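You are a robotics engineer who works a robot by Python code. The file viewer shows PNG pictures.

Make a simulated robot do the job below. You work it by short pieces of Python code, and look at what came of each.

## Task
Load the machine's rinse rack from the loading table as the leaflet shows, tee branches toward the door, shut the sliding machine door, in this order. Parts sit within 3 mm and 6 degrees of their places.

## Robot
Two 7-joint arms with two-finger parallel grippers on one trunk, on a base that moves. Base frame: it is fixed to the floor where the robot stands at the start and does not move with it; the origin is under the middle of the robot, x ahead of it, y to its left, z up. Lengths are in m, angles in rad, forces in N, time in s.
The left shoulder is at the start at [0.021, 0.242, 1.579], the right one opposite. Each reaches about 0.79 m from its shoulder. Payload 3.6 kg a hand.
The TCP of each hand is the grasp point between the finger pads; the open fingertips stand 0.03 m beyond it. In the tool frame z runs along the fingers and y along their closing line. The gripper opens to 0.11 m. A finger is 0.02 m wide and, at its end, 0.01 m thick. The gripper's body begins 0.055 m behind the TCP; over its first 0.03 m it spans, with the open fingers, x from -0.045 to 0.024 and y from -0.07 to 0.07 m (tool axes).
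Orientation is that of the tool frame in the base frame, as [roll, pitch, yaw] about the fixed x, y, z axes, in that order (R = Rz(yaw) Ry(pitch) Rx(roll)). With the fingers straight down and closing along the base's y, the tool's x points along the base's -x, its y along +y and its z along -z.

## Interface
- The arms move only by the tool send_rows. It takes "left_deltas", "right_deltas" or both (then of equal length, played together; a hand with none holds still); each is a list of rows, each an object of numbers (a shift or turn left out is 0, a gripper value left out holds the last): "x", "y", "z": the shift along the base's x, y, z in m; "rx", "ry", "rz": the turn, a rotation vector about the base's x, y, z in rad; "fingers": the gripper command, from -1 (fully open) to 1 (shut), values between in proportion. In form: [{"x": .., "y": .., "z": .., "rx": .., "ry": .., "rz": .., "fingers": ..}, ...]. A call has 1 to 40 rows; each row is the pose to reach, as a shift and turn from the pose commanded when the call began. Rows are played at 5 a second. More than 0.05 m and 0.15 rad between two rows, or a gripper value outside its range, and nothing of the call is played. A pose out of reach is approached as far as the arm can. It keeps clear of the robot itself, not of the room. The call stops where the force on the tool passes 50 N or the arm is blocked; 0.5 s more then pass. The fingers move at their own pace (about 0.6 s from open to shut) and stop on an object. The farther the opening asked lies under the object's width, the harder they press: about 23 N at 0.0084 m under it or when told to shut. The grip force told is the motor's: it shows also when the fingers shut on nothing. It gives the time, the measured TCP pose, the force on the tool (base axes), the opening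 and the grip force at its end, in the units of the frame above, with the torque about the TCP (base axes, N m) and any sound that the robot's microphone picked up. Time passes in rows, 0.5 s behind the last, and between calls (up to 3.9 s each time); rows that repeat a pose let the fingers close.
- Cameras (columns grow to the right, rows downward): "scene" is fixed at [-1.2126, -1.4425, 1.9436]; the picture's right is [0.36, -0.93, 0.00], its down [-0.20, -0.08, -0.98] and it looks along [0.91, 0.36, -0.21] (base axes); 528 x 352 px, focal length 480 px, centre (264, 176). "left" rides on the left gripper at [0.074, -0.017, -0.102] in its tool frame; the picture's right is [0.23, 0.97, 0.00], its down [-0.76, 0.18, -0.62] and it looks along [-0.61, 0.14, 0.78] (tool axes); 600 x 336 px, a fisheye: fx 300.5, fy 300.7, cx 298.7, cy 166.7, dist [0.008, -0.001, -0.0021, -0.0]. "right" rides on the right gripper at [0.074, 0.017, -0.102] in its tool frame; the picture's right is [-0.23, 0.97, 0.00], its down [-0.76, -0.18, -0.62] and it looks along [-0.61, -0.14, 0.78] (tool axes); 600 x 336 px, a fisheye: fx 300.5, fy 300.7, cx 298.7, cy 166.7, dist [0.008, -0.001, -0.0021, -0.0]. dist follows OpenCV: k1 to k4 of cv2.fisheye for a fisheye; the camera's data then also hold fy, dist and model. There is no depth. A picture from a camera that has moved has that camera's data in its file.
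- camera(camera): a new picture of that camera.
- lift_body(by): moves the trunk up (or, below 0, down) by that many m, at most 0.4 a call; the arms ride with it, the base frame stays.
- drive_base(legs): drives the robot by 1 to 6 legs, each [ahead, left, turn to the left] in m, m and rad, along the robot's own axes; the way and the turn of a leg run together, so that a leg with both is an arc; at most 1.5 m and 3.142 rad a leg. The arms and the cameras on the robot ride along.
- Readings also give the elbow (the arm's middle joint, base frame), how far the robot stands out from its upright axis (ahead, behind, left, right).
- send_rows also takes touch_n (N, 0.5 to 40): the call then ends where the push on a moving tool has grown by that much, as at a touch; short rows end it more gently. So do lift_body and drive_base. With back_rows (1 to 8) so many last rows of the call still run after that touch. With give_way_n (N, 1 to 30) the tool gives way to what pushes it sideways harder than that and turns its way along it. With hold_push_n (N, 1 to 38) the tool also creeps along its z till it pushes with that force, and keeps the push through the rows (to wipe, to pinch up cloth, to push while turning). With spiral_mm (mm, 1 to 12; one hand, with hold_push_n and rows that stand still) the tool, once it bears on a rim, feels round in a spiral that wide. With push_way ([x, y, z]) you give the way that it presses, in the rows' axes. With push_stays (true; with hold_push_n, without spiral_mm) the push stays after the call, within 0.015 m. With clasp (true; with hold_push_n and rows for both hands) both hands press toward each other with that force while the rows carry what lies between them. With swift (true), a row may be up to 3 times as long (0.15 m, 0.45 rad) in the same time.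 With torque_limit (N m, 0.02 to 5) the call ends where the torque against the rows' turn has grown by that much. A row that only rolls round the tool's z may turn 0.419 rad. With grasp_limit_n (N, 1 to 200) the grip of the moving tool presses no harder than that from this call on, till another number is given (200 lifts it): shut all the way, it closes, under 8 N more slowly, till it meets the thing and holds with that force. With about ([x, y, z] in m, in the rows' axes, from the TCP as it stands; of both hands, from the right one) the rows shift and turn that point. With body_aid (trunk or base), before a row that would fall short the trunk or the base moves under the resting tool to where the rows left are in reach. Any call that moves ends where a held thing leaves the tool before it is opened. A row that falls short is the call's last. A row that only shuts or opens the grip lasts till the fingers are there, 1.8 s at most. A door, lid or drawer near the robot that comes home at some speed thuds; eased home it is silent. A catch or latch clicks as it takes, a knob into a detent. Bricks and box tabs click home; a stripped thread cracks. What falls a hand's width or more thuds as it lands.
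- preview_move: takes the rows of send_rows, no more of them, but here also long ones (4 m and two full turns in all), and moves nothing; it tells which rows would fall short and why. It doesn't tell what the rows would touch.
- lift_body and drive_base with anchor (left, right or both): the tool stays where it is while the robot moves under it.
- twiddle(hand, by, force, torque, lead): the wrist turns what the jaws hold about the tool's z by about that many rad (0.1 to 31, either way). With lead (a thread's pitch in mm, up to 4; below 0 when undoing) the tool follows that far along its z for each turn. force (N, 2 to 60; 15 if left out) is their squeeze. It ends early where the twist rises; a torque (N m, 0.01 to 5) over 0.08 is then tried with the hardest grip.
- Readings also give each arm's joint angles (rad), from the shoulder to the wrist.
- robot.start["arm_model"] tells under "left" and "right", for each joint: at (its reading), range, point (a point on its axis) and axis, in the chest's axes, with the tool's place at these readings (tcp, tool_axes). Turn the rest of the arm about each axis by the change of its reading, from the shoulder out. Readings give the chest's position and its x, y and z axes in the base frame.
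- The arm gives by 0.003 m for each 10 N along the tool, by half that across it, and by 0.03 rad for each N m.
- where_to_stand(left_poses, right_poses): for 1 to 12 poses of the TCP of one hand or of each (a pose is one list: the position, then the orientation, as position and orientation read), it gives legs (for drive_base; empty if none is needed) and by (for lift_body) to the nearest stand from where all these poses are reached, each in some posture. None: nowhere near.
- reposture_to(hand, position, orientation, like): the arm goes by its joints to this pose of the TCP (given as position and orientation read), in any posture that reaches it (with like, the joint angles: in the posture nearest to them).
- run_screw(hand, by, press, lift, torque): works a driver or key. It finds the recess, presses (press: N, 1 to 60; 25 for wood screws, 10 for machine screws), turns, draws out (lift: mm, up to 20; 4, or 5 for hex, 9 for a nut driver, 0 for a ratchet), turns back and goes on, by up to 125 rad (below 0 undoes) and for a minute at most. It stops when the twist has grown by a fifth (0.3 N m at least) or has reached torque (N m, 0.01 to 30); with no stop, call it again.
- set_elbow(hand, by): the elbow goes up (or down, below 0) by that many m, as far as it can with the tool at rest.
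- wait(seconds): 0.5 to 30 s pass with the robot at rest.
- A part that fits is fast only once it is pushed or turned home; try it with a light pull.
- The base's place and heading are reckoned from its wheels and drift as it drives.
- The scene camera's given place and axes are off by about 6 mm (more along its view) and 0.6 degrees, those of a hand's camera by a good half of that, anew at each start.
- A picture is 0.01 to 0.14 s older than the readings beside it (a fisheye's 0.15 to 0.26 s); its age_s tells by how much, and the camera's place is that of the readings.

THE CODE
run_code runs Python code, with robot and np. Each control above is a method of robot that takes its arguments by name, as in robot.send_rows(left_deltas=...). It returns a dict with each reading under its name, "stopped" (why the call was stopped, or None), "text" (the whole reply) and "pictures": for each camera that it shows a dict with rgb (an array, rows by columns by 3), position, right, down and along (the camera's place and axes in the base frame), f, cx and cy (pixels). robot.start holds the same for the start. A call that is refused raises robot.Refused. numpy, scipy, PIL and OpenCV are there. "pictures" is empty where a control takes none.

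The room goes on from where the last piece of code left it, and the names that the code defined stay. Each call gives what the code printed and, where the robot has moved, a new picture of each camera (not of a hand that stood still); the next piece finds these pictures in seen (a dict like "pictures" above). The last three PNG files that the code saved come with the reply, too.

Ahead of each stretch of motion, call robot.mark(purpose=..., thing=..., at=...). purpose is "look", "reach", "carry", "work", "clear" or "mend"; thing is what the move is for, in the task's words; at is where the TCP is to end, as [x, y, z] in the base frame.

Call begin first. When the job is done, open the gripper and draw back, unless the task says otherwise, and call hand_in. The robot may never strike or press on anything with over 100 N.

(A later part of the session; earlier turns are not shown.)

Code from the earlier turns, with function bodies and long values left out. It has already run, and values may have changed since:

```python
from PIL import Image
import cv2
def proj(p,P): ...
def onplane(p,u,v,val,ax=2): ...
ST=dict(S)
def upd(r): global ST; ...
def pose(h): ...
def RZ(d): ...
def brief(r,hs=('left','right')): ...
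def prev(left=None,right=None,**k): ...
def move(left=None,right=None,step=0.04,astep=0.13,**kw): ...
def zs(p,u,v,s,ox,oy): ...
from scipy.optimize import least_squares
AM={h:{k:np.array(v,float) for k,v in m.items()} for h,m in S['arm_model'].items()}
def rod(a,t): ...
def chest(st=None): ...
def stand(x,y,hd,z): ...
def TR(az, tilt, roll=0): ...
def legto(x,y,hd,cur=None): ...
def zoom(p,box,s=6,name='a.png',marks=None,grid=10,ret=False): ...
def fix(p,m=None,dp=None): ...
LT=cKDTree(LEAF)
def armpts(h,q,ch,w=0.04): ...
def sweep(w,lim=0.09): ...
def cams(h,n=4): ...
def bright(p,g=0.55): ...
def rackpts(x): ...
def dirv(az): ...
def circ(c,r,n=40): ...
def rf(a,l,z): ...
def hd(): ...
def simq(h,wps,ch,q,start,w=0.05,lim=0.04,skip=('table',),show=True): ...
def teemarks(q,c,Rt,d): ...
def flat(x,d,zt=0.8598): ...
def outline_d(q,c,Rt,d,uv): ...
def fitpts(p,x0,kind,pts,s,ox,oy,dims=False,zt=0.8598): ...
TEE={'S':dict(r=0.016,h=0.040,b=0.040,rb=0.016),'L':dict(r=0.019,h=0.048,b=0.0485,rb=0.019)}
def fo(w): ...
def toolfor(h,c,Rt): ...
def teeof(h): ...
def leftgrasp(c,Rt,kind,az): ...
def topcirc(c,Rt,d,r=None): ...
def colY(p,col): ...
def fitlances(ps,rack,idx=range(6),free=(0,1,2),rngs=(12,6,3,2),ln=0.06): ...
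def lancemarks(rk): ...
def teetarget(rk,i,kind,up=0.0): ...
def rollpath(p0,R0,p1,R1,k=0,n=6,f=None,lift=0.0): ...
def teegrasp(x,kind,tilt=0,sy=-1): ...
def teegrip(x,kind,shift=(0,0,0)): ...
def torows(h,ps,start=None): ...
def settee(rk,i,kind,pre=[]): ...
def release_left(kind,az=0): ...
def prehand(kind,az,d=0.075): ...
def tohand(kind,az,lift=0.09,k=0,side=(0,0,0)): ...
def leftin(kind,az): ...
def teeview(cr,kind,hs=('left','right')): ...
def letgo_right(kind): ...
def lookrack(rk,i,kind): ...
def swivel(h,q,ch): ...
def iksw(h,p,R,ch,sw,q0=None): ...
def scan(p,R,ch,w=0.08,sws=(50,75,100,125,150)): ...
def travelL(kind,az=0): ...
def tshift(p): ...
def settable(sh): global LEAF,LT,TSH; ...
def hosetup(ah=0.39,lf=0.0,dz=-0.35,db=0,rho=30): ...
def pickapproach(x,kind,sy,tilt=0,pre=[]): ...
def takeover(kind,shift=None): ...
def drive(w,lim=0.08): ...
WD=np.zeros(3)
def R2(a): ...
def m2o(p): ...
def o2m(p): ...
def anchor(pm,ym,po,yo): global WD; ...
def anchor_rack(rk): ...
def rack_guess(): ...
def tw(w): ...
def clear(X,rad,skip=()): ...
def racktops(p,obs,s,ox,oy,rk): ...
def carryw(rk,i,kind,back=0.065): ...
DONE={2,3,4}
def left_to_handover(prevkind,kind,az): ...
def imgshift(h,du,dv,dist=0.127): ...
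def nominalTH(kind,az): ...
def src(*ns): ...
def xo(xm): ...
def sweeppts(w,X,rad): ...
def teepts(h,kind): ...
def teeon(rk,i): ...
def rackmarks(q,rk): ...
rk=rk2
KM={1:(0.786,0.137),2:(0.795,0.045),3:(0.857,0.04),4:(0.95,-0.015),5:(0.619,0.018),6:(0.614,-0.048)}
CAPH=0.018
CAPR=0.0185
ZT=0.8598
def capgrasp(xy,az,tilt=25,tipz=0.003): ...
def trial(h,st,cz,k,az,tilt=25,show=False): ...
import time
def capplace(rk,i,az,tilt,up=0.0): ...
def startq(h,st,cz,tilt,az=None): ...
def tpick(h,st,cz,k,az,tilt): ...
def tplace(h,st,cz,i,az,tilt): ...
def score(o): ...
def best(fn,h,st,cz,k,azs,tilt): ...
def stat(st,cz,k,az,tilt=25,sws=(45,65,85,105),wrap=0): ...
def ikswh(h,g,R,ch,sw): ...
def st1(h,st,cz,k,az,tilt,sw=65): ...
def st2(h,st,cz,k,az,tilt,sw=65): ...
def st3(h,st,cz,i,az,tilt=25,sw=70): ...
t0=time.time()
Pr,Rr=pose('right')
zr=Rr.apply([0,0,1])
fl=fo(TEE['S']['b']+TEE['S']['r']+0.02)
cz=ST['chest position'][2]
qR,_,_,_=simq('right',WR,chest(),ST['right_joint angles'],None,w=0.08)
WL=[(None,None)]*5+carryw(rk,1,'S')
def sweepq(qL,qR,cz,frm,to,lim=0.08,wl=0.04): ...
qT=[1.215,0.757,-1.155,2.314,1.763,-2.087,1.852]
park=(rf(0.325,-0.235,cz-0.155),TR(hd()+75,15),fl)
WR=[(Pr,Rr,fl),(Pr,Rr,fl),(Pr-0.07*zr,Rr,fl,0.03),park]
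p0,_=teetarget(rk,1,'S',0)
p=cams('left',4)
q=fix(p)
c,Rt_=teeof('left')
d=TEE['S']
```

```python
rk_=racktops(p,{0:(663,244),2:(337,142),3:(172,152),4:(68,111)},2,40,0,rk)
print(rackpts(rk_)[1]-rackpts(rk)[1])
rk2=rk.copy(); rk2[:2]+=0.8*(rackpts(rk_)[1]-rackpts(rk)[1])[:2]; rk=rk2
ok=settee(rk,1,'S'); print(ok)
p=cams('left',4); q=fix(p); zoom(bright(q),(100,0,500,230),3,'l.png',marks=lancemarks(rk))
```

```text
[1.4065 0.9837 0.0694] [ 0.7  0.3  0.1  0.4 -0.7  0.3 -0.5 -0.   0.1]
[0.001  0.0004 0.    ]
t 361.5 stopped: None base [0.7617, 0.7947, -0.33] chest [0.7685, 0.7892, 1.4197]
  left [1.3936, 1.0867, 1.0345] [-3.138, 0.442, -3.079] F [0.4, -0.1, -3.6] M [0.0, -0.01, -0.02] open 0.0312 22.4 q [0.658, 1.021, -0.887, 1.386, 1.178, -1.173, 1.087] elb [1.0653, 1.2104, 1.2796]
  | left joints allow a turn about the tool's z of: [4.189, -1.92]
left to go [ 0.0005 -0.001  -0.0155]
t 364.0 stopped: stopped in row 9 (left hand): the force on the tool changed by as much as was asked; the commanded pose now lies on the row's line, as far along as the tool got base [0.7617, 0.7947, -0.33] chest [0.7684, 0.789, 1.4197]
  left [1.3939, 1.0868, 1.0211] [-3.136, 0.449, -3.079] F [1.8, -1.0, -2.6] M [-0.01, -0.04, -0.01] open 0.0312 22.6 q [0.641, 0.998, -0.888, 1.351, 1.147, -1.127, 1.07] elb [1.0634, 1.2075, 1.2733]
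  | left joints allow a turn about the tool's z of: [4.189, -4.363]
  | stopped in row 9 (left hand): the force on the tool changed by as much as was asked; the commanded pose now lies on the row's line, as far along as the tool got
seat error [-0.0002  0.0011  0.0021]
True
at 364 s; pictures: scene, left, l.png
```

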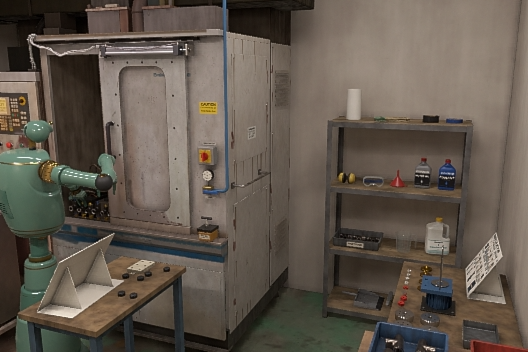

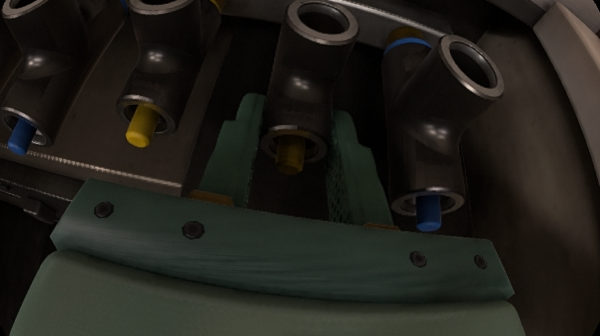

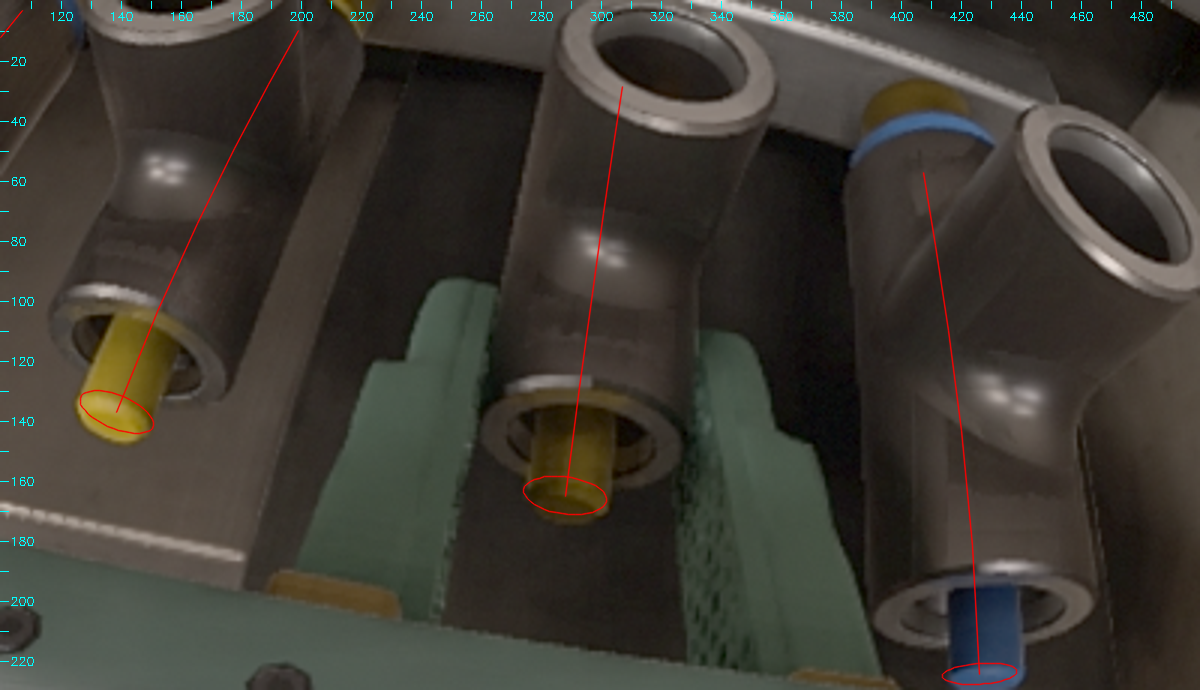

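```python
DONE.add(1); print(ST['stands out'],ST['trunk travel left (down, up)'])
fc=fo(0.037+0.02)
def elbrad(q,h='left'):
    X,rad=armpts(h,q,stand(0,0,0,1.335)); r=np.hypot(X[:,0],X[:,1])+rad; i=r.argmax(); return round(r[i],3),i,X[7].round(2)
for a_,l_,dz,az in [(0.39,0.14,-0.175,-15),(0.44,0.14,-0.175,0),(0.44,0.20,-0.19,10),(0.42,0.25,-0.2,20),(0.46,0.1,-0.19,0),(0.38,0.3,-0.22,30),(0.45,0.2,-0.25,15)]:
    tl=(rf(a_,l_,cz+dz),TR(hd()+az,25),fc)
    W=release_left('S')+[(m2o([1.34,0.96,1.14]),TR(np.degrees(WD[2]),25),fc),tl]
    qL,_,_,b=simq('left',W,chest(),ST['left_joint angles'],None,show=False)
    print((a_,l_,dz,az),np.round(qL,2),elbrad(qL),'sw',round(swivel('left',qL,chest())),{k:v[0] for k,v in b.items() if v[0]<0.04})
    print('     ',sweepq(qL,ST['right_joint angles'],1.335,(0.81,0.743,-22),[(0.74,0.63,-108)]))
```

```text
[0.532, 0.303, 0.564, 0.59] [-0.53, 0.233]
(0.39, 0.14, -0.175, -15) [ 1.14  0.68 -1.08  2.31  1.81 -2.25  1.94] (np.float64(0.548), np.int64(7), array([0.26, 0.42, 1.24])) sw 67 {}
      {'L:door': (-0.003, 7, np.float64(0.46)), 'L:handle': (0.049, 11, np.float64(0.38)), 'L:leaf': (0.052, 21, np.float64(1.0))}
(0.44, 0.14, -0.175, 0) [ 1.19  0.59 -1.11  2.11  1.8  -2.33  2.13] (np.float64(0.538), np.int64(7), array([0.28, 0.39, 1.24])) sw 66 {'handle': 0.032}
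      {'L:door': (0.005, 7, np.float64(0.42)), 'L:handle': (0.044, 12, np.float64(0.29)), 'L:leaf': (0.018, 21, np.float64(1.0))}
(0.44, 0.2, -0.19, 10) [ 1.12  0.73 -1.07  2.15  1.76 -2.32  2.19] (np.float64(0.555), np.int64(7), array([0.25, 0.43, 1.24])) sw 68 {}
      {'L:door': (-0.01, 7, np.float64(0.46)), 'L:handle': (0.042, 13, np.float64(0.29)), 'L:leaf': (0.006, 25, np.float64(1.0))}
(0.42, 0.25, -0.2, 20) [ 1.06  0.88 -1.04  2.24  1.77 -2.33  2.32] (np.float64(0.57), np.int64(7), array([0.22, 0.47, 1.24])) sw 70 {}
      {'L:door': (-0.021, 7, np.float64(0.5)), 'L:handle': (0.042, 14, np.float64(0.33)), 'L:leaf': (0.058, 25, np.float64(1.0))}
(0.46, 0.1, -0.19, 0) [ 1.16  0.44 -1.13  1.97  1.7  -2.32  2.1 ] (np.float64(0.514), np.int64(7), array([0.29, 0.35, 1.23])) sw 63 {'handle': 0.015}
      {'L:door': (0.026, 7, np.float64(0.38)), 'L:handle': (0.058, 18, np.float64(0.04)), 'L:leaf': (0.001, 21, np.float64(0.96))}
(0.38, 0.3, -0.22, 30) [ 0.93  1.06 -1.    2.36  1.72 -2.29  2.45] (np.float64(0.585), np.int64(7), array([0.17, 0.5 , 1.24])) sw 74 {}
      {'L:door': (-0.031, 7, np.float64(0.58)), 'L:handle': (0.043, 5, np.float64(0.58))}
(0.45, 0.2, -0.25, 15) [ 0.96  0.69 -1.07  2.07  1.52 -2.23  2.15] (np.float64(0.539), np.int64(7), array([0.24, 0.42, 1.2 ])) sw 65 {}
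      {'L:door': (0.006, 7, np.float64(0.46)), 'L:handle': (0.073, 18, np.float64(0.12)), 'L:leaf': (0.005, 26, np.float64(1.0))}
at 364 s; pictures: none, as the robot has not moved
```

```python
CZ=1.35; CP=(0.70,0.78,-40); AP=(0.71,0.63,-112); FP=(0.83,0.635,-163)
def travelC(cz=None): return (rf(0.37,0.26,(cz or ST['chest position'][2])-0.18),TR(hd()+20,25))
tl=(*travelC(),fc)
W=release_left('S')+[(m2o([1.34,0.985,1.14]),TR(np.degrees(WD[2]),25),fc),tl]
qL,_,_,b=simq('left',W,chest(),ST['left_joint angles'],None); print(elbrad(qL)); qRr=ST['right_joint angles']
print(sweepq(qL,qRr,CZ,(0.81,0.743,-22),[AP]))
print(sweepq(qL,qRr,CZ,(0.81,0.743,-22),[(0.70,0.73,-60),AP]))
print(sweepq(qL,qRr,CZ,AP,[CP])); print(sweepq(qL,qRr,CZ,CP,[FP]))
def at(st,cz=CZ):
    x,y,H=tw([st])[0]; return stand(x,y,H,cz),(np.r_[np.array([x,y])+RZ(H).apply([0.37,0.26,0])[:2],cz-0.18],TR(H+20,25))
ch,s0=at(AP); dW=np.degrees(WD[2])
for k,az in ((4,-90),(3,-100),(2,-120),(1,-145)):
    g,R,z=capgrasp(m2o(KM[k]),az+dW); print('K',k,end=' ')
    simq('left',[(g+[0,0,0.07]-0.025*dirv(az+dW),R),(g,R)],ch,qL,s0,w=0.057,lim=0.06)
ch,s0=at(FP)
for k,az in ((5,-190),(6,-175)):
    g,R,z=capgrasp(m2o(KM[k]),az+dW); print('K',k,end=' ')
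    simq('left',[(m2o([0.82,0.17,1.15]),TR(-150+dW,25)),(m2o([0.80,0.03,1.04]),TR(-165+dW,25)),(g+[0,0,0.07]-0.025*dirv(az+dW),R),(g,R)],ch,qL,s0,w=0.057,lim=0.06)
ch,s0=at(CP)
for i,az in ((0,28),(1,10),(2,0),(3,-5),(4,-15),(5,-28)):
    g,R,z=capplace(rk,i,az+dW,25); print('i',i,end=' ')
    simq('left',[(g+[0,0,0.05]-0.04*dirv(az+dW),R),(g+[0,0,0.03],R),(g,R)],ch,qL,s0,w=0.04,lim=0.05)
```

```text
left n 15 err 0.0003 q [ 1.1   0.99 -1.04  2.43  1.93 -2.4   2.49] elb [1.12 1.2  1.34] jm 3 0.08 q6max -1.16 {}
(np.float64(0.583), np.int64(7), array([0.2 , 0.49, 1.26]))
{'L:door': (-0.02, 7, np.float64(0.5)), 'L:handle': (0.018, 11, np.float64(0.46)), 'L:leaf': (0.053, 25, np.float64(1.0))}
{'L:door': (0.053, 7, np.float64(0.25)), 'L:handle': (0.04, 7, np.float64(0.25)), 'L:leaf': (0.053, 25, np.float64(1.0))}
{'L:door': (0.035, 7, np.float64(0.54)), 'L:handle': (0.034, 7, np.float64(0.54)), 'L:leaf': (0.053, 25, np.float64(0.0))}
{'L:door': (-0.001, 7, np.float64(0.33)), 'L:handle': (0.023, 6, np.float64(0.33)), 'B:leg3': (0.046, 0, np.float64(1.0))}
K 4 left n 12 err 0.0002 q [ 0.52  0.82 -0.77  1.21  1.   -1.09  1.  ] elb [1.05 0.38 1.16] jm 3 0.17 q6max -1.09 {'leaf': (0.037, 25, 0)}
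K 3 left n 11 err 0.0002 q [ 0.49  0.79 -0.85  1.47  0.91 -1.2   1.15] elb [1.04 0.39 1.15] jm 3 0.17 q6max -1.2 {'leaf': (0.025, 29, 3)}
K 2 left n 10 err 0.0002 q [ 0.51  0.68 -0.81  1.42  0.98 -1.16  0.73] elb [1.01 0.38 1.13] jm 3 0.19 q6max -1.16 {'leaf': (0.005, 29, 3)}
K 1 left n 12 err 0.0002 q [ 0.35  0.82 -0.83  1.7   1.08 -1.1   0.39] elb [1.06 0.42 1.14] jm 3 0.13 q6max -1.1 {'leaf': (0.019, 29, 8)}
K 5 left n 22 err 0.1687 q [ 0.82  1.3  -1.62  1.29  2.23 -0.5  -0.79] elb [0.87 0.15 1.27] jm 1 0.05 q6max -0.34 {'leaf': (0.004, 21, 2)}
K 6 left n 22 err 0.1687 q [ 0.78  1.23 -1.53  1.04  2.29 -0.55 -0.66] elb [0.86 0.15 1.26] jm 1 0.05 q6max -0.34 {'leaf': (0.004, 21, 2)}
i 0 left n 16 err 0.0001 q [ 0.64  1.35 -0.77  1.21  1.45 -1.39  1.49] elb [1.05 1.2  1.29] jm 3 0.13 q6max -1.39 {'wallL': (0.031, 37, 12), 'fixture': (0.042, 25, 14), 'jamb': (0.008, 37, 11)}
i 1 left n 15 err 0.0001 q [ 0.6   1.27 -0.7   1.27  1.39 -1.32  1.25] elb [1.05 1.19 1.27] jm 3 0.14 q6max -1.32 {'fixture': (0.048, 25, 12)}
i 2 left n 14 err 0.0001 q [ 0.65  1.13 -0.65  1.28  1.33 -1.4   1.15] elb [1.06 1.16 1.24] jm 3 0.16 q6max -1.4 {}
i 3 left n 13 err 0.0001 q [ 0.76  0.99 -0.63  1.27  1.29 -1.54  1.15] elb [1.08 1.12 1.23] jm 3 0.18 q6max -1.54 {}
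i 4 left n 13 err 0.0001 q [ 0.83  0.83 -0.64  1.15  1.22 -1.5   0.96] elb [1.09 1.07 1.21] jm 3 0.2 q6max -1.5 {'fixture': (0.044, 21, 10)}
i 5 left n 12 err 0.0002 q [ 0.94  0.68 -0.62  1.01  1.22 -1.52  0.71] elb [1.1  1.02 1.22] jm 3 0.22 q6max -1.52 {'door': (0.018, 29, 7), 'fixture': (0.039, 21, 11)}
at 364 s; pictures: none, as the robot has not moved
```

```python
CP=(0.675,0.76,-42); AP=(0.68,0.635,-112); FP=(0.80,0.635,-162)
TRV=(0.395,0.25,-0.175,18)
def travelC(cz=None): return (rf(TRV[0],TRV[1],(cz or ST['chest position'][2])+TRV[2]),TR(hd()+TRV[3],25))
def at(st,cz=CZ):
    x,y,H=tw([st])[0]; return stand(x,y,H,cz),(np.r_[np.array([x,y])+RZ(H).apply([TRV[0],TRV[1],0])[:2],cz+TRV[2]],TR(H+TRV[3],25))
tl=(*travelC(),fc)
W=release_left('S')+[(m2o([1.34,0.985,1.14]),TR(np.degrees(WD[2]),25),fc),tl]
qL,_,_,b=simq('left',W,chest(),ST['left_joint angles'],None); print(elbrad(qL)); qRr=ST['right_joint angles']
print(sweepq(qL,qRr,CZ,(0.81,0.743,-22),[(0.68,0.73,-55),AP]))
print(sweepq(qL,qRr,CZ,AP,[CP])); print(sweepq(qL,qRr,CZ,CP,[FP]))
ch,s0=at(AP); dW=np.degrees(WD[2])
for k,az in ((4,-88),(3,-105),(2,-125),(1,-150)):
    g,R,z=capgrasp(m2o(KM[k]),az+dW); print('K',k,end=' ')
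    simq('left',[(m2o([0.85,0.15,1.13]),TR(-100+dW,25)),(g+[0,0,0.07]-0.025*dirv(az+dW),R),(g,R)],ch,qL,s0,w=0.057,lim=0.06)
ch,s0=at(FP)
for k,az in ((5,-190),(6,-175)):
    g,R,z=capgrasp(m2o(KM[k]),az+dW); print('K',k,end=' ')
    simq('left',[(m2o([0.62,0.13,1.215]),TR(-160+dW,25)),(m2o([0.65,-0.01,1.17]),R),(g+[0,0,0.07]-0.025*dirv(az+dW),R),(g,R)],ch,qL,s0,w=0.057,lim=0.06)
ch,s0=at(CP)
for i,az in ((0,28),(3,-5),(5,-28)):
    g,R,z=capplace(rk,i,az+dW,25); print('i',i,end=' ')
    simq('left',[(g+[0,0,0.05]-0.04*dirv(az+dW),R),(g+[0,0,0.03],R),(g,R)],ch,qL,s0,w=0.04,lim=0.05)
```

```text
left n 16 err 0.0003 q [ 1.13  0.93 -1.05  2.34  1.91 -2.39  2.41] elb [1.13 1.18 1.33] jm 3 0.17 q6max -1.16 {}
(np.float64(0.578), np.int64(7), array([0.21, 0.48, 1.26]))
{'L:handle': (0.056, 7, np.float64(0.25)), 'L:leaf': (0.039, 25, np.float64(1.0))}
{'L:door': (0.073, 7, np.float64(0.58)), 'L:handle': (0.052, 7, np.float64(0.58)), 'L:leaf': (0.039, 25, np.float64(0.0))}
{'L:door': (0.041, 7, np.float64(0.29)), 'L:handle': (0.036, 7, np.float64(0.29)), 'L:leaf': (0.071, 21, np.float64(0.75)), 'B:leg3': (0.058, 0, np.float64(1.0))}
K 4 left n 13 err 0.0002 q [ 0.51  0.85 -0.73  1.17  1.03 -1.06  0.95] elb [1.03 0.39 1.17] jm 3 0.2 q6max -1.06 {'leaf': (0.011, 25, 0)}
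K 3 left n 12 err 0.0002 q [ 0.44  0.84 -0.79  1.45  0.97 -1.11  0.94] elb [1.03 0.4  1.16] jm 3 0.2 q6max -1.11 {'leaf': (0.011, 25, 0)}
K 2 left n 12 err 0.0003 q [ 0.49  0.75 -0.79  1.4   1.08 -1.09  0.53] elb [1.   0.39 1.14] jm 3 0.2 q6max -1.09 {'leaf': (0.011, 25, 0)}
K 1 left n 14 err 0.0002 q [ 0.34  0.9  -0.83  1.68  1.2  -1.03  0.18] elb [1.05 0.42 1.16] jm 3 0.2 q6max -1.03 {'leaf': (0.011, 25, 0)}
K 5 left n 20 err 0.0002 q [ 0.65  1.35 -1.45  1.33  2.2  -0.5  -0.81] elb [0.87 0.15 1.27] jm 3 0.12 q6max -0.5 {'leaf': (0.044, 21, 2)}
K 6 left n 19 err 0.0002 q [ 0.63  1.27 -1.35  1.1   2.24 -0.56 -0.67] elb [0.86 0.15 1.26] jm 3 0.12 q6max -0.56 {'leaf': (0.044, 21, 2)}
i 0 left n 17 err 0.0001 q [ 0.66  1.35 -0.78  1.05  1.48 -1.32  1.34] elb [1.04 1.17 1.29] jm 3 0.21 q6max -1.32 {'wallL': (0.031, 37, 13), 'fixture': (0.042, 25, 15), 'jamb': (0.008, 37, 12)}
i 3 left n 14 err 0.0001 q [ 0.76  1.04 -0.62  1.16  1.32 -1.47  1.03] elb [1.06 1.1  1.24] jm 3 0.25 q6max -1.47 {}
i 5 left n 13 err 0.0001 q [ 0.95  0.74 -0.6   0.92  1.25 -1.47  0.61] elb [1.08 1.   1.23] jm 3 0.29 q6max -1.47 {'door': (0.017, 29, 5), 'fixture': (0.039, 21, 12)}
at 364 s; pictures: none, as the robot has not moved
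```

```python
AP=(0.685,0.635,-104)
robot.mark(purpose='clear',thing='small tee',at=[float(v) for v in tl[0]])
r=move(left=W)
p=cams('left',4); q=fix(p); pchk=p
zoom(bright(q,0.6),(250,0,600,200),3,'l.png',marks=rackmarks(q,rk))
robot.mark(purpose='reach',thing='cap',at=[float(v) for v in capgrasp(m2o(KM[4]),-85)[0]])
r=upd(robot.lift_body(by=CZ-ST['chest position'][2])); brief(r,['left','right']); print(ST['stands out'],ST['chest axes'])
sweep(tw([(0.68,0.73,-55),AP]))
```

```text
t 367.9 stopped: None base [0.7617, 0.7947, -0.33] chest [0.7681, 0.789, 1.4197]
  left [1.2163, 0.9016, 1.2435] [-3.138, 0.428, 3.128] F [-0.2, 0.5, -0.3] M [-0.01, 0.0, 0.01] open 0.0573 0.1 q [1.101, 0.967, -1.026, 2.328, 1.866, -2.313, 2.32] elb [1.1158, 1.1846, 1.3358]
  | left joints allow a turn about the tool's z of: [5.585, -0.698]
t 369.3 stopped: None base [0.7617, 0.7947, -0.33] chest [0.7765, 0.7874, 1.3503]
  left [1.2167, 0.9033, 1.1747] [-3.138, 0.429, 3.131] F [0.5, 0.1, 0.6] M [-0.01, -0.02, 0.04] open 0.0573 0.1 q [1.447, 1.044, -1.391, 2.36, 1.798, -2.053, 2.276] elb [1.1268, 1.1917, 1.3207]
  right [0.9941, 0.4656, 1.1976] [3.137, 0.26, -2.155] F [1.1, -0.3, -0.3] M [-0.02, 0.0, -0.01] open 0.0764 0.0 q [1.321, 1.206, -1.117, 2.356, 2.255, -1.833, 0.394] elb [0.7534, 0.2428, 1.3201]
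[0.425, 0.303, 0.562, 0.592] [[0.9447, -0.3252, -0.0422], [0.3255, 0.9456, 0.0], [0.0399, -0.0138, 0.9991]]
{'L:door': (0.047, 7), 'L:handle': (0.001, 7), 'L:ctrl': (0.082, 7), 'L:leaf': (0.068, 25)}
at 369 s; pictures: scene, right, left, l.png
```

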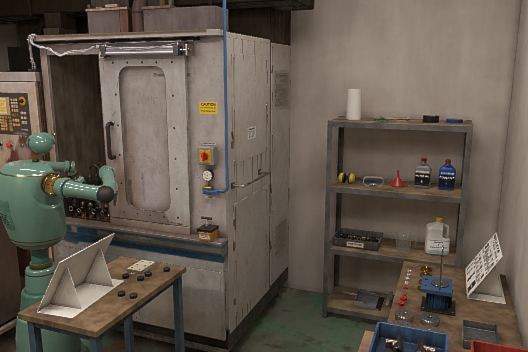

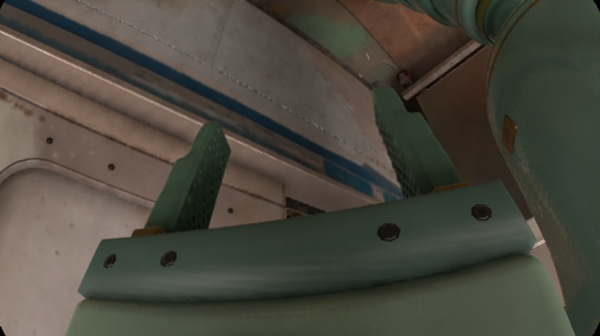

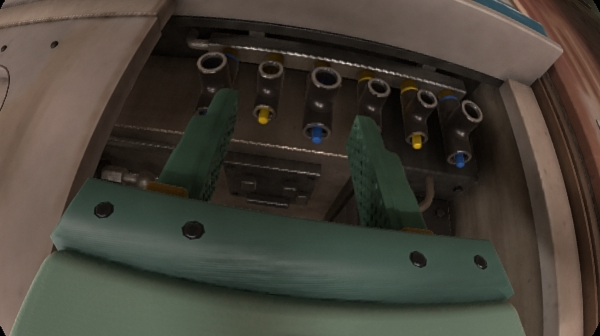

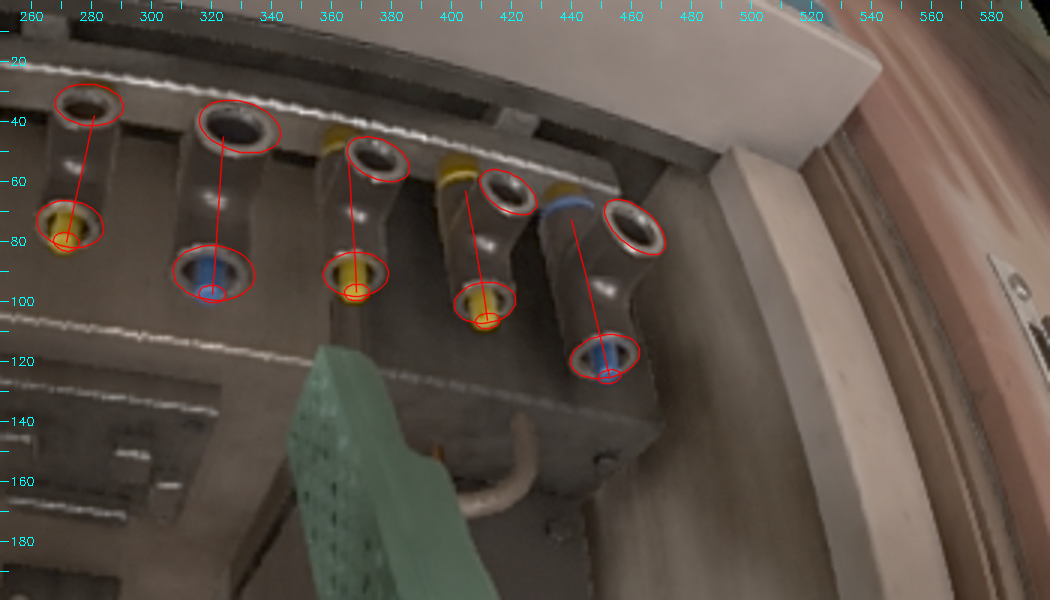

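```python
for w in ([(0.63,0.75,-50),AP],[(0.62,0.72,-62),AP],[(0.60,0.72,-70),AP],[(0.62,0.74,-45),(0.67,0.635,-104)],[(0.60,0.70,-75),(0.68,0.635,-104)]):
    print(w,end=' '); sweep(tw(w),0.1)
print(AM['left']['range'], swivel('left',np.array(ST['left_joint angles']),chest()))
P,R=pose('left'); q_=np.array(ST['left_joint angles'])
for sw in (80,70,60,50,40):
    q_,e=iksw('left',P,R,chest(),sw,q_); print(sw,round(e,4),q_.round(2),elbrad(q_))
```

```text
[(0.63, 0.75, -50), (0.685, 0.635, -104)] {'L:door': (0.072, 7), 'L:handle': (0.02, 7), 'L:ctrl': (0.082, 7), 'L:leaf': (0.068, 25)}
[(0.62, 0.72, -62), (0.685, 0.635, -104)] {'L:door': (0.094, 7), 'L:handle': (0.039, 7), 'L:ctrl': (0.082, 7), 'L:leaf': (0.068, 25)}
[(0.6, 0.72, -70), (0.685, 0.635, -104)] {'L:door': (0.095, 29), 'L:handle': (0.063, 7), 'L:ctrl': (0.082, 7), 'L:leaf': (0.068, 25)}
[(0.62, 0.74, -45), (0.67, 0.635, -104)] {'L:door': (0.082, 7), 'L:handle': (0.028, 7), 'L:ctrl': (0.082, 7), 'L:leaf': (0.056, 25)}
[(0.6, 0.7, -75), (0.68, 0.635, -104)] {'L:door': (0.089, 25), 'L:handle': (0.052, 7), 'L:ctrl': (0.082, 7), 'L:leaf': (0.064, 25)}
[[-1.1519  2.9671]
 [-0.4014  2.5656]
 [-2.5656  2.5656]
 [ 0.0349  2.5133]
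 [-2.8623  2.8623]
 [-2.8623  2.8623]
 [-3.002   3.002 ]] 84.29047082694211
80 0.0 [ 1.35  0.98 -1.27  2.37  1.86 -2.2   2.37] (np.float64(0.587), np.int64(7), array([0.21, 0.49, 1.3 ]))
70 0.0 [ 1.11  0.92 -0.99  2.37  1.96 -2.46  2.46] (np.float64(0.576), np.int64(7), array([0.22, 0.47, 1.25]))
60 0.0 [ 0.92  0.82 -0.77  2.37  2.16 -2.8   2.65] (np.float64(0.559), np.int64(7), array([0.22, 0.46, 1.21]))
50 0.0032 [ 0.91  0.81 -0.75  2.37  2.18 -2.83  2.66] (np.float64(0.557), np.int64(7), array([0.21, 0.45, 1.21]))
40 0.0067 [ 0.9   0.81 -0.75  2.37  2.17 -2.83  2.66] (np.float64(0.557), np.int64(7), array([0.21, 0.45, 1.21]))
at 369 s; pictures: none, as the robot has not moved
```

```python
r=drive(tw([(0.60,0.72,-70),AP]))
p=cams('left',4); q=fix(p)
def capmarks(c,r=CAPR,h=CAPH): return [circ(c,r),circ(np.array(c)+[0,0,h],r)]
M=[]
for k in KM: M+=capmarks(np.r_[m2o(KM[k]),ZT])
zoom(bright(q,0.8),(0,0,600,336),2,'l.png',marks=M)
pr=cams('right',2); qr=fix(pr); zoom(bright(qr,0.8),(0,0,600,336),2,'r.png',marks=M)
```

```text
{'L:handle': (0.063, 7), 'L:leaf': (0.068, 25)}
t 373.7 None [0.6431, 0.6778, -1.787]
at 374 s; pictures: scene, right, left, l.png, r.png
```

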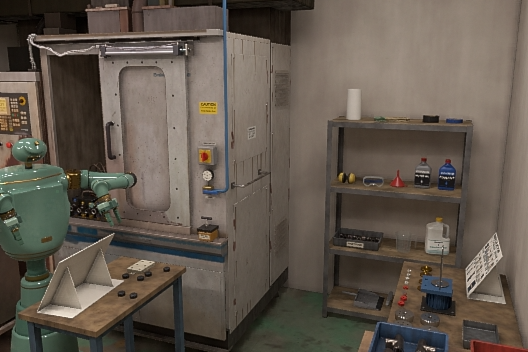

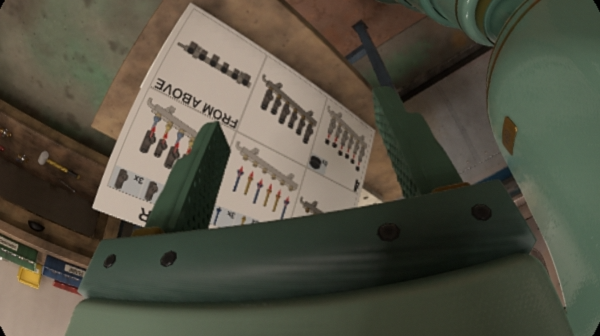

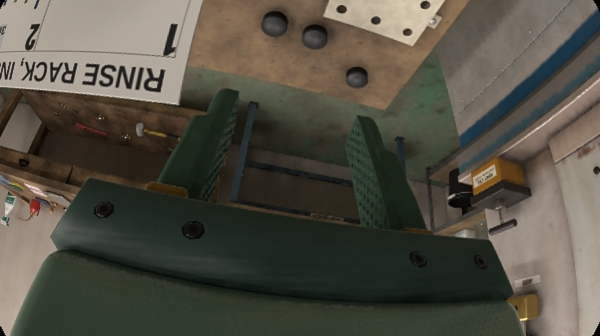

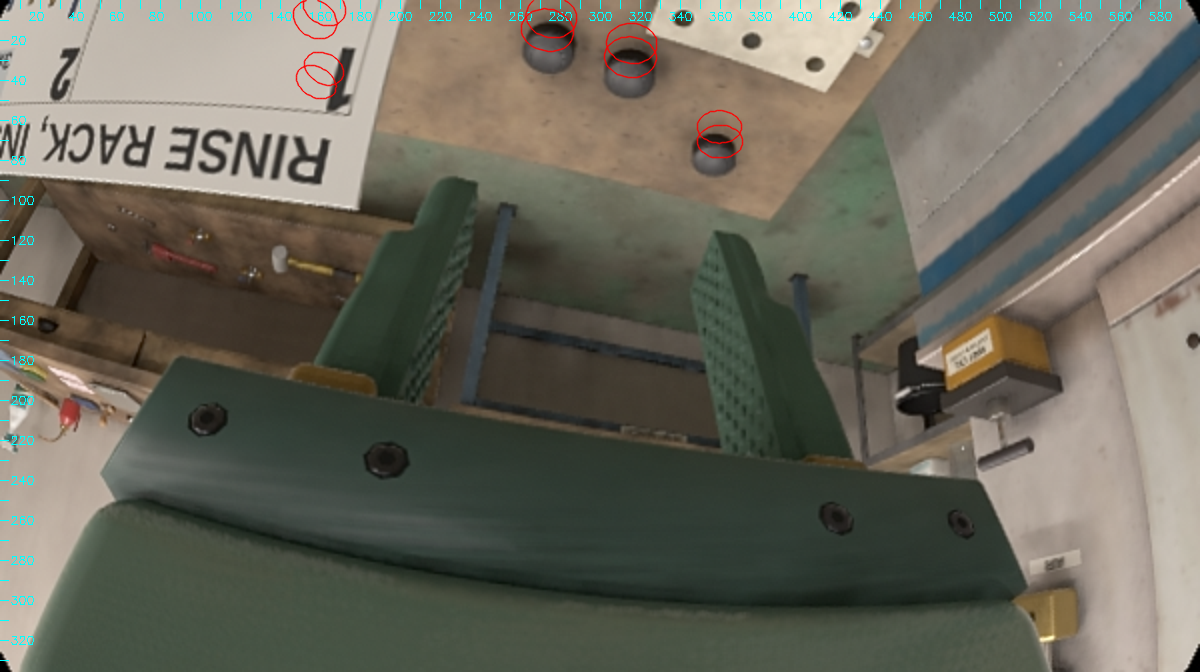

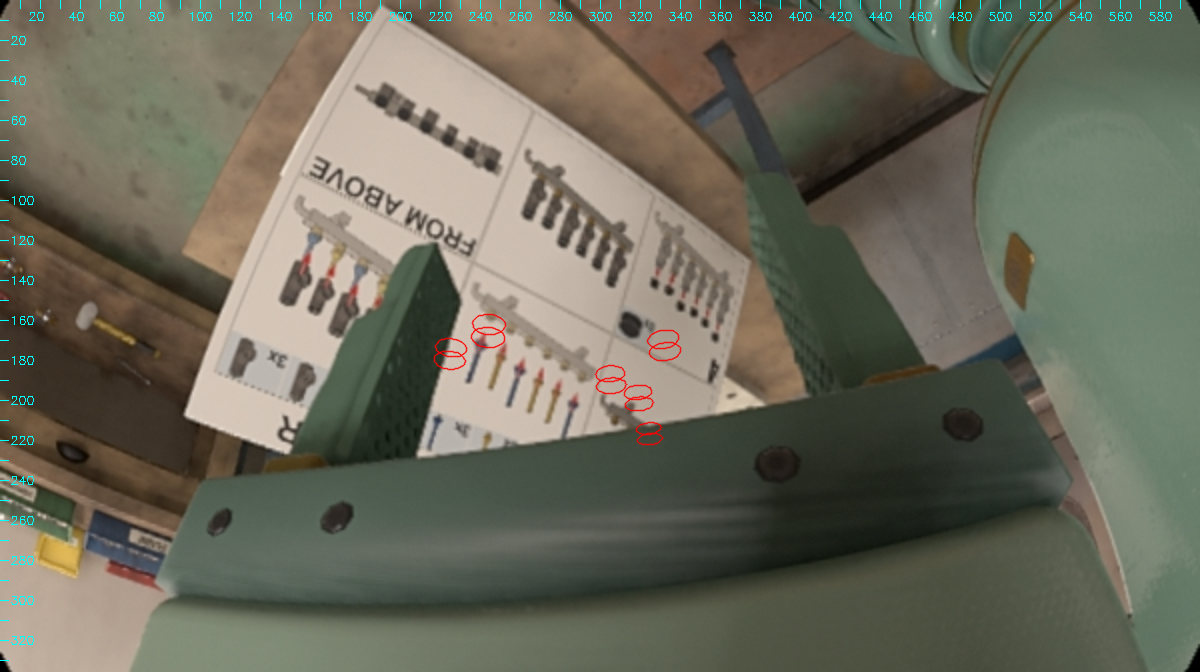

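```python
pr=cams('right',8); im=Image.fromarray(bright(fix(pr),0.8)['rgb']).crop((240,50,390,200)).resize((1050,1050),Image.BICUBIC).rotate(180+35,Image.BICUBIC); im.save('r.png')
p=cams('left',8); q=fix(p); zoom(bright(q,0.6),(250,0,390,100),9,'l.png',grid=0)
```

```text
at 374 s; pictures: r.png, l.png
```

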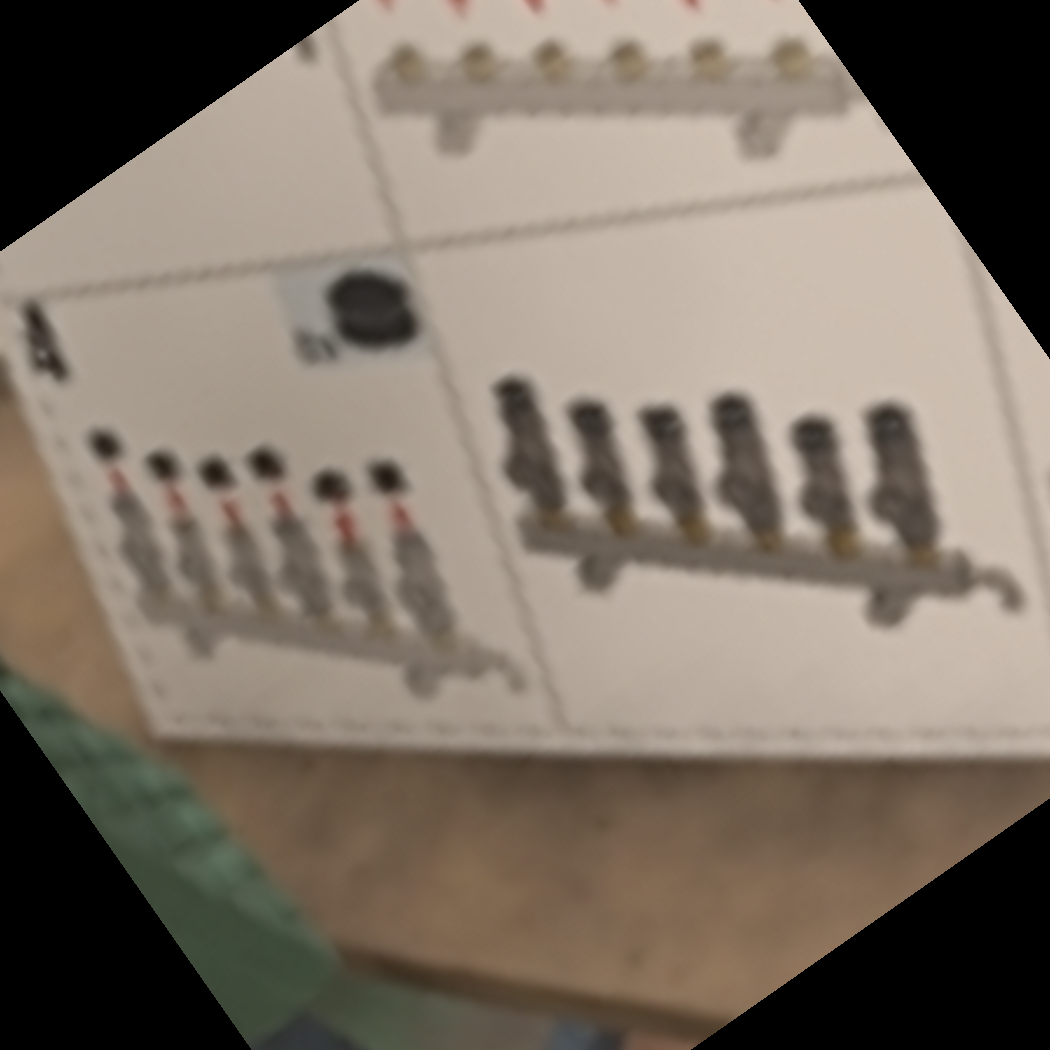

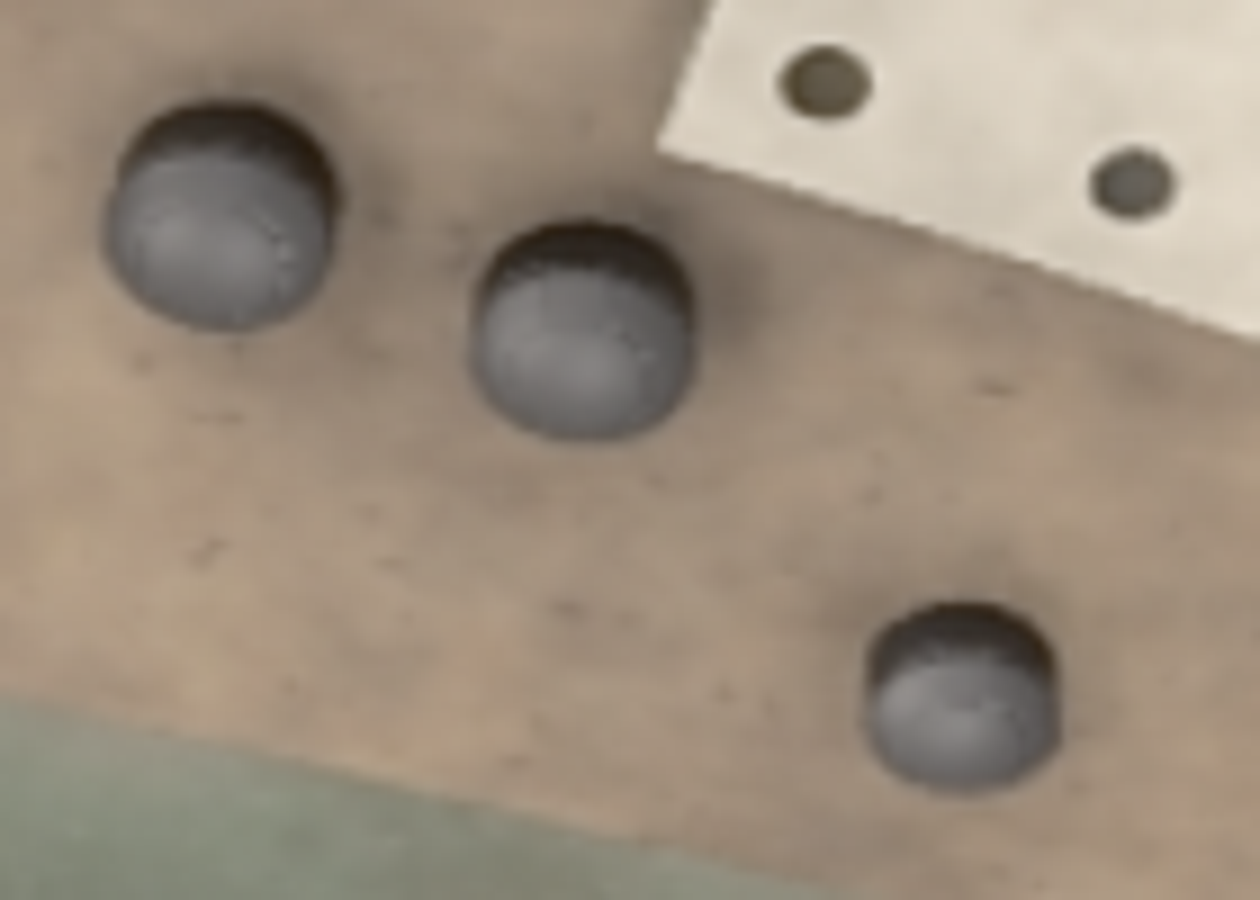

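```python
from scipy.spatial import ConvexHull
from scipy.ndimage import map_coordinates, gaussian_filter
def capsil(q,c,r,h,R=None,n=72):
    a=np.linspace(0,2*np.pi,n,endpoint=False); L=np.r_[np.c_[r*np.cos(a),r*np.sin(a),0*a],np.c_[r*np.cos(a),r*np.sin(a),0*a+h]]
    uv=proj(q,np.array(c)+(L if R is None else R.apply(L))); return uv[ConvexHull(uv).vertices]
def support(uv,N): return (uv@N.T).max(0)
def fitcap(p,xy,r=None,h=None,free=False,rng=(5,2.5,1.5),z=None,show=True):
    q=fix(p); im=p['f32'].astype(float); Fm=gaussian_filter(im[...,0]-im[...,2],0.7); z=ZT if z is None else z
    x=np.r_[xy[:2],r or CAPR,h or CAPH]; an=np.linspace(0,2*np.pi,40,endpoint=False); N=np.c_[np.cos(an),np.sin(an)]
    for rg in rng:
        uv=capsil(q,np.r_[x[:2],z],x[2],x[3],n=240); pts=uv[(uv@N.T).argmax(0)]; ts=np.arange(-rg,rg+.01,0.1); obs=[];w=[]
        for pt,n in zip(pts,N):
            S=pt+ts[:,None]*n; v=map_coordinates(Fm,[S[:,1],S[:,0]],order=3,mode='nearest'); g=np.gradient(v); j=g.argmax()
            obs.append(S[j]@n); w.append(float(0<j<len(ts)-1 and S[j,1]>1))
        obs=np.array(obs);w=np.array(w)
        def f(y):
            yy=y if free else np.r_[y,x[2:]]; return w*(support(capsil(q,np.r_[yy[:2],z],yy[2],yy[3],n=240),N)-obs)
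        n_=4 if free else 2
        so=least_squares(f,x[:n_],x_scale=1e-3,loss='soft_l1',f_scale=0.4,jac=lambda y:np.array([(f(y+e)-f(y-e))/2e-4 for e in np.eye(n_)*1e-4]).T); x[:n_]=so.x
    if show: print('cap',x.round(4),'map',o2m(x[:2]).round(4),'n',w.sum(),'mad',np.median(np.abs(so.fun[w>0])).round(2))
    return x
KO={}
for k,(u,v) in {2:(220,240),3:(583,355),4:(962,720)}.items():
    c=onplane(q,*zs(0,u,v,9,250,0)[1:],ZT+CAPH); fitcap(p,c,free=True); KO[k]=fitcap(p,c)[:2]; print(k,o2m(KO[k])-KM[k])
M=[]
for k in KO: M+=capmarks(np.r_[KO[k],ZT])
zoom(bright(q,0.6),(250,0,390,100),9,'l.png',grid=0,marks=M)
```

```text
cap [0.787  0.0743 0.0186 0.0161] map [0.7995 0.0227] n 40.0 mad 0.01
cap [0.7869 0.0751 0.0185 0.018 ] map [0.7995 0.0234] n 40.0 mad 0.21
2 [ 0.0045 -0.0216]
cap [0.8505 0.0723 0.0186 0.0155] map [0.8628 0.0175] n 40.0 mad 0.1
cap [0.8502 0.0732 0.0185 0.018 ] map [0.8626 0.0184] n 40.0 mad 0.3
3 [ 0.0056 -0.0216]
cap [0.9462 0.0189 0.0184 0.0159] map [ 0.9558 -0.0406] n 40.0 mad 0.04
cap [0.9458 0.0197 0.0185 0.018 ] map [ 0.9554 -0.0397] n 40.0 mad 0.41
4 [ 0.0054 -0.0247]
at 374 s; pictures: l.png
```

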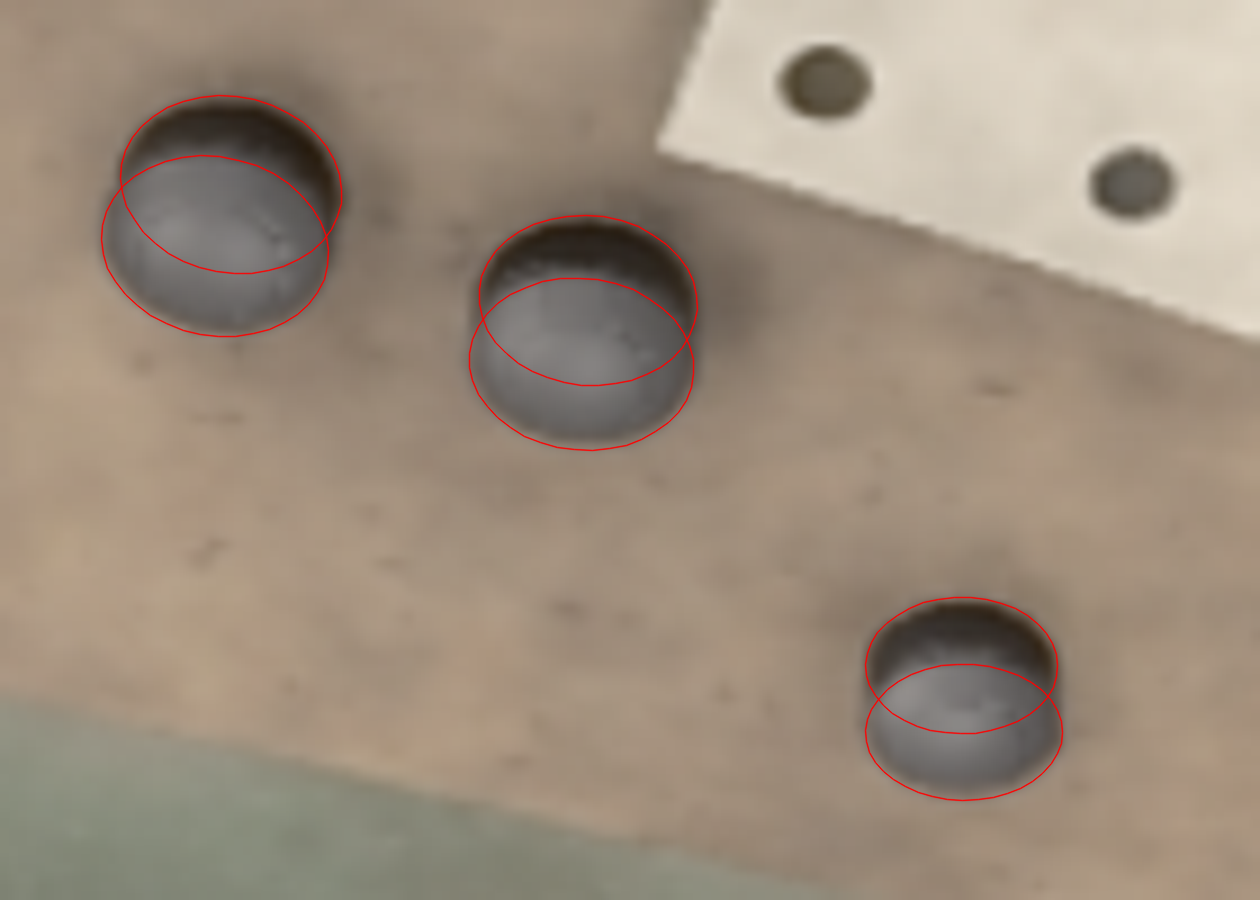

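```python
CAPH=0.016
from scipy.spatial import cKDTree
L0=np.array(LT.data)
def tableoff(o):
    global LT,TOFF
    TOFF=np.array(o[:2],float); LT=cKDTree(L0+np.r_[TOFF,0])
for k in (2,3,4): KO[k]=fitcap(p,KO[k])[:2]
tableoff(np.mean([o2m(KO[k])-KM[k] for k in (2,3)],0)); print(TOFF)
im=np.array(Image.fromarray(bright(q,0.9)['rgb']).resize((1200,672),Image.BICUBIC))
for u,v in proj(q,m2o(LT.data)): cv2.circle(im,(int(2*u+.5),int(2*v+.5)),1,(255,0,0),-1)
Image.fromarray(im[:300,:800]).save('l.png')
az=-86+np.degrees(WD[2]); g,R,z=capgrasp(KO[4],az)
W=[(g+[0,0,0.06]-0.02*dirv(az),R,fc),(g,R,fc,0.022)]
simq('left',W,chest(),ST['left_joint angles'],None,w=0.057,lim=0.07); r=prev(W)
```

```text
cap [0.787  0.0743 0.0185 0.016 ] map [0.7995 0.0227] n 40.0 mad 0.1
cap [0.8504 0.0725 0.0185 0.016 ] map [0.8628 0.0177] n 40.0 mad 0.11
cap [0.9462 0.0189 0.0185 0.016 ] map [ 0.9557 -0.0405] n 40.0 mad 0.1
[ 0.0051 -0.0223]
left n 14 err 0.0001 q [ 0.97  0.76 -1.36  0.99  1.19 -0.91  1.03] elb [1.03 0.35 1.2 ] jm 3 0.21 q6max -0.91 {'leg4': (0.061, 21, 13), 'leaf': (0.047, 25, 0)}
every row is in reach
at 374 s; pictures: scene, l.png
```

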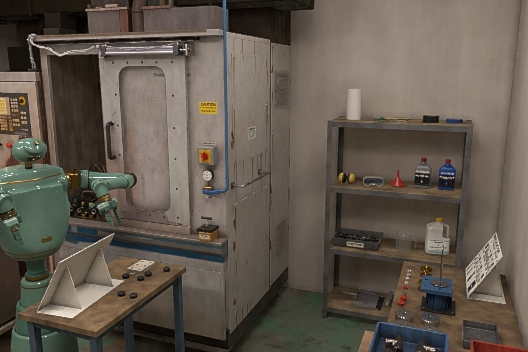

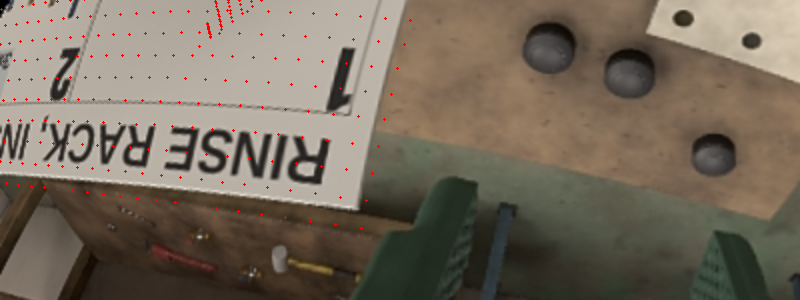

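```python
robot.mark(purpose='reach',thing='cap',at=[float(v) for v in g])
r=move(left=W)
p=cams('left',4); q=fix(p); x=fitcap(p,KO[4],rng=(8,3,2)); xf=fitcap(p,x,free=True,rng=(3,2)); print(x[:2]-KO[4], pose('left')[0]-g)
zoom(bright(q,0.7),(170,30,420,230),4,'l.png',marks=capmarks(np.r_[x[:2],ZT],h=CAPH))
```

```text
t 376.8 stopped: None base [0.643, 0.678, -1.787] chest [0.6373, 0.667, 1.3502]
  left [0.9487, 0.0301, 0.9047] [3.121, 0.443, 1.69] F [1.8, 7.0, 22.1] M [0.25, -0.74, 0.19] open 0.058 1.5 q [0.958, 0.749, -1.318, 0.944, 1.201, -0.915, 0.979] elb [1.0117, 0.3581, 1.2021]
  | left joints allow a turn about the tool's z of: [4.014, -2.094]
cap [0.9452 0.0222 0.0185 0.016 ] map [ 0.9549 -0.0372] n 24.0 mad 0.72
cap [0.9447 0.0228 0.0185 0.0162] map [ 0.9545 -0.0366] n 27.0 mad 0.56
[-0.001   0.0032] [0.0038 0.0006 0.0105]
at 377 s; pictures: scene, left, l.png
```

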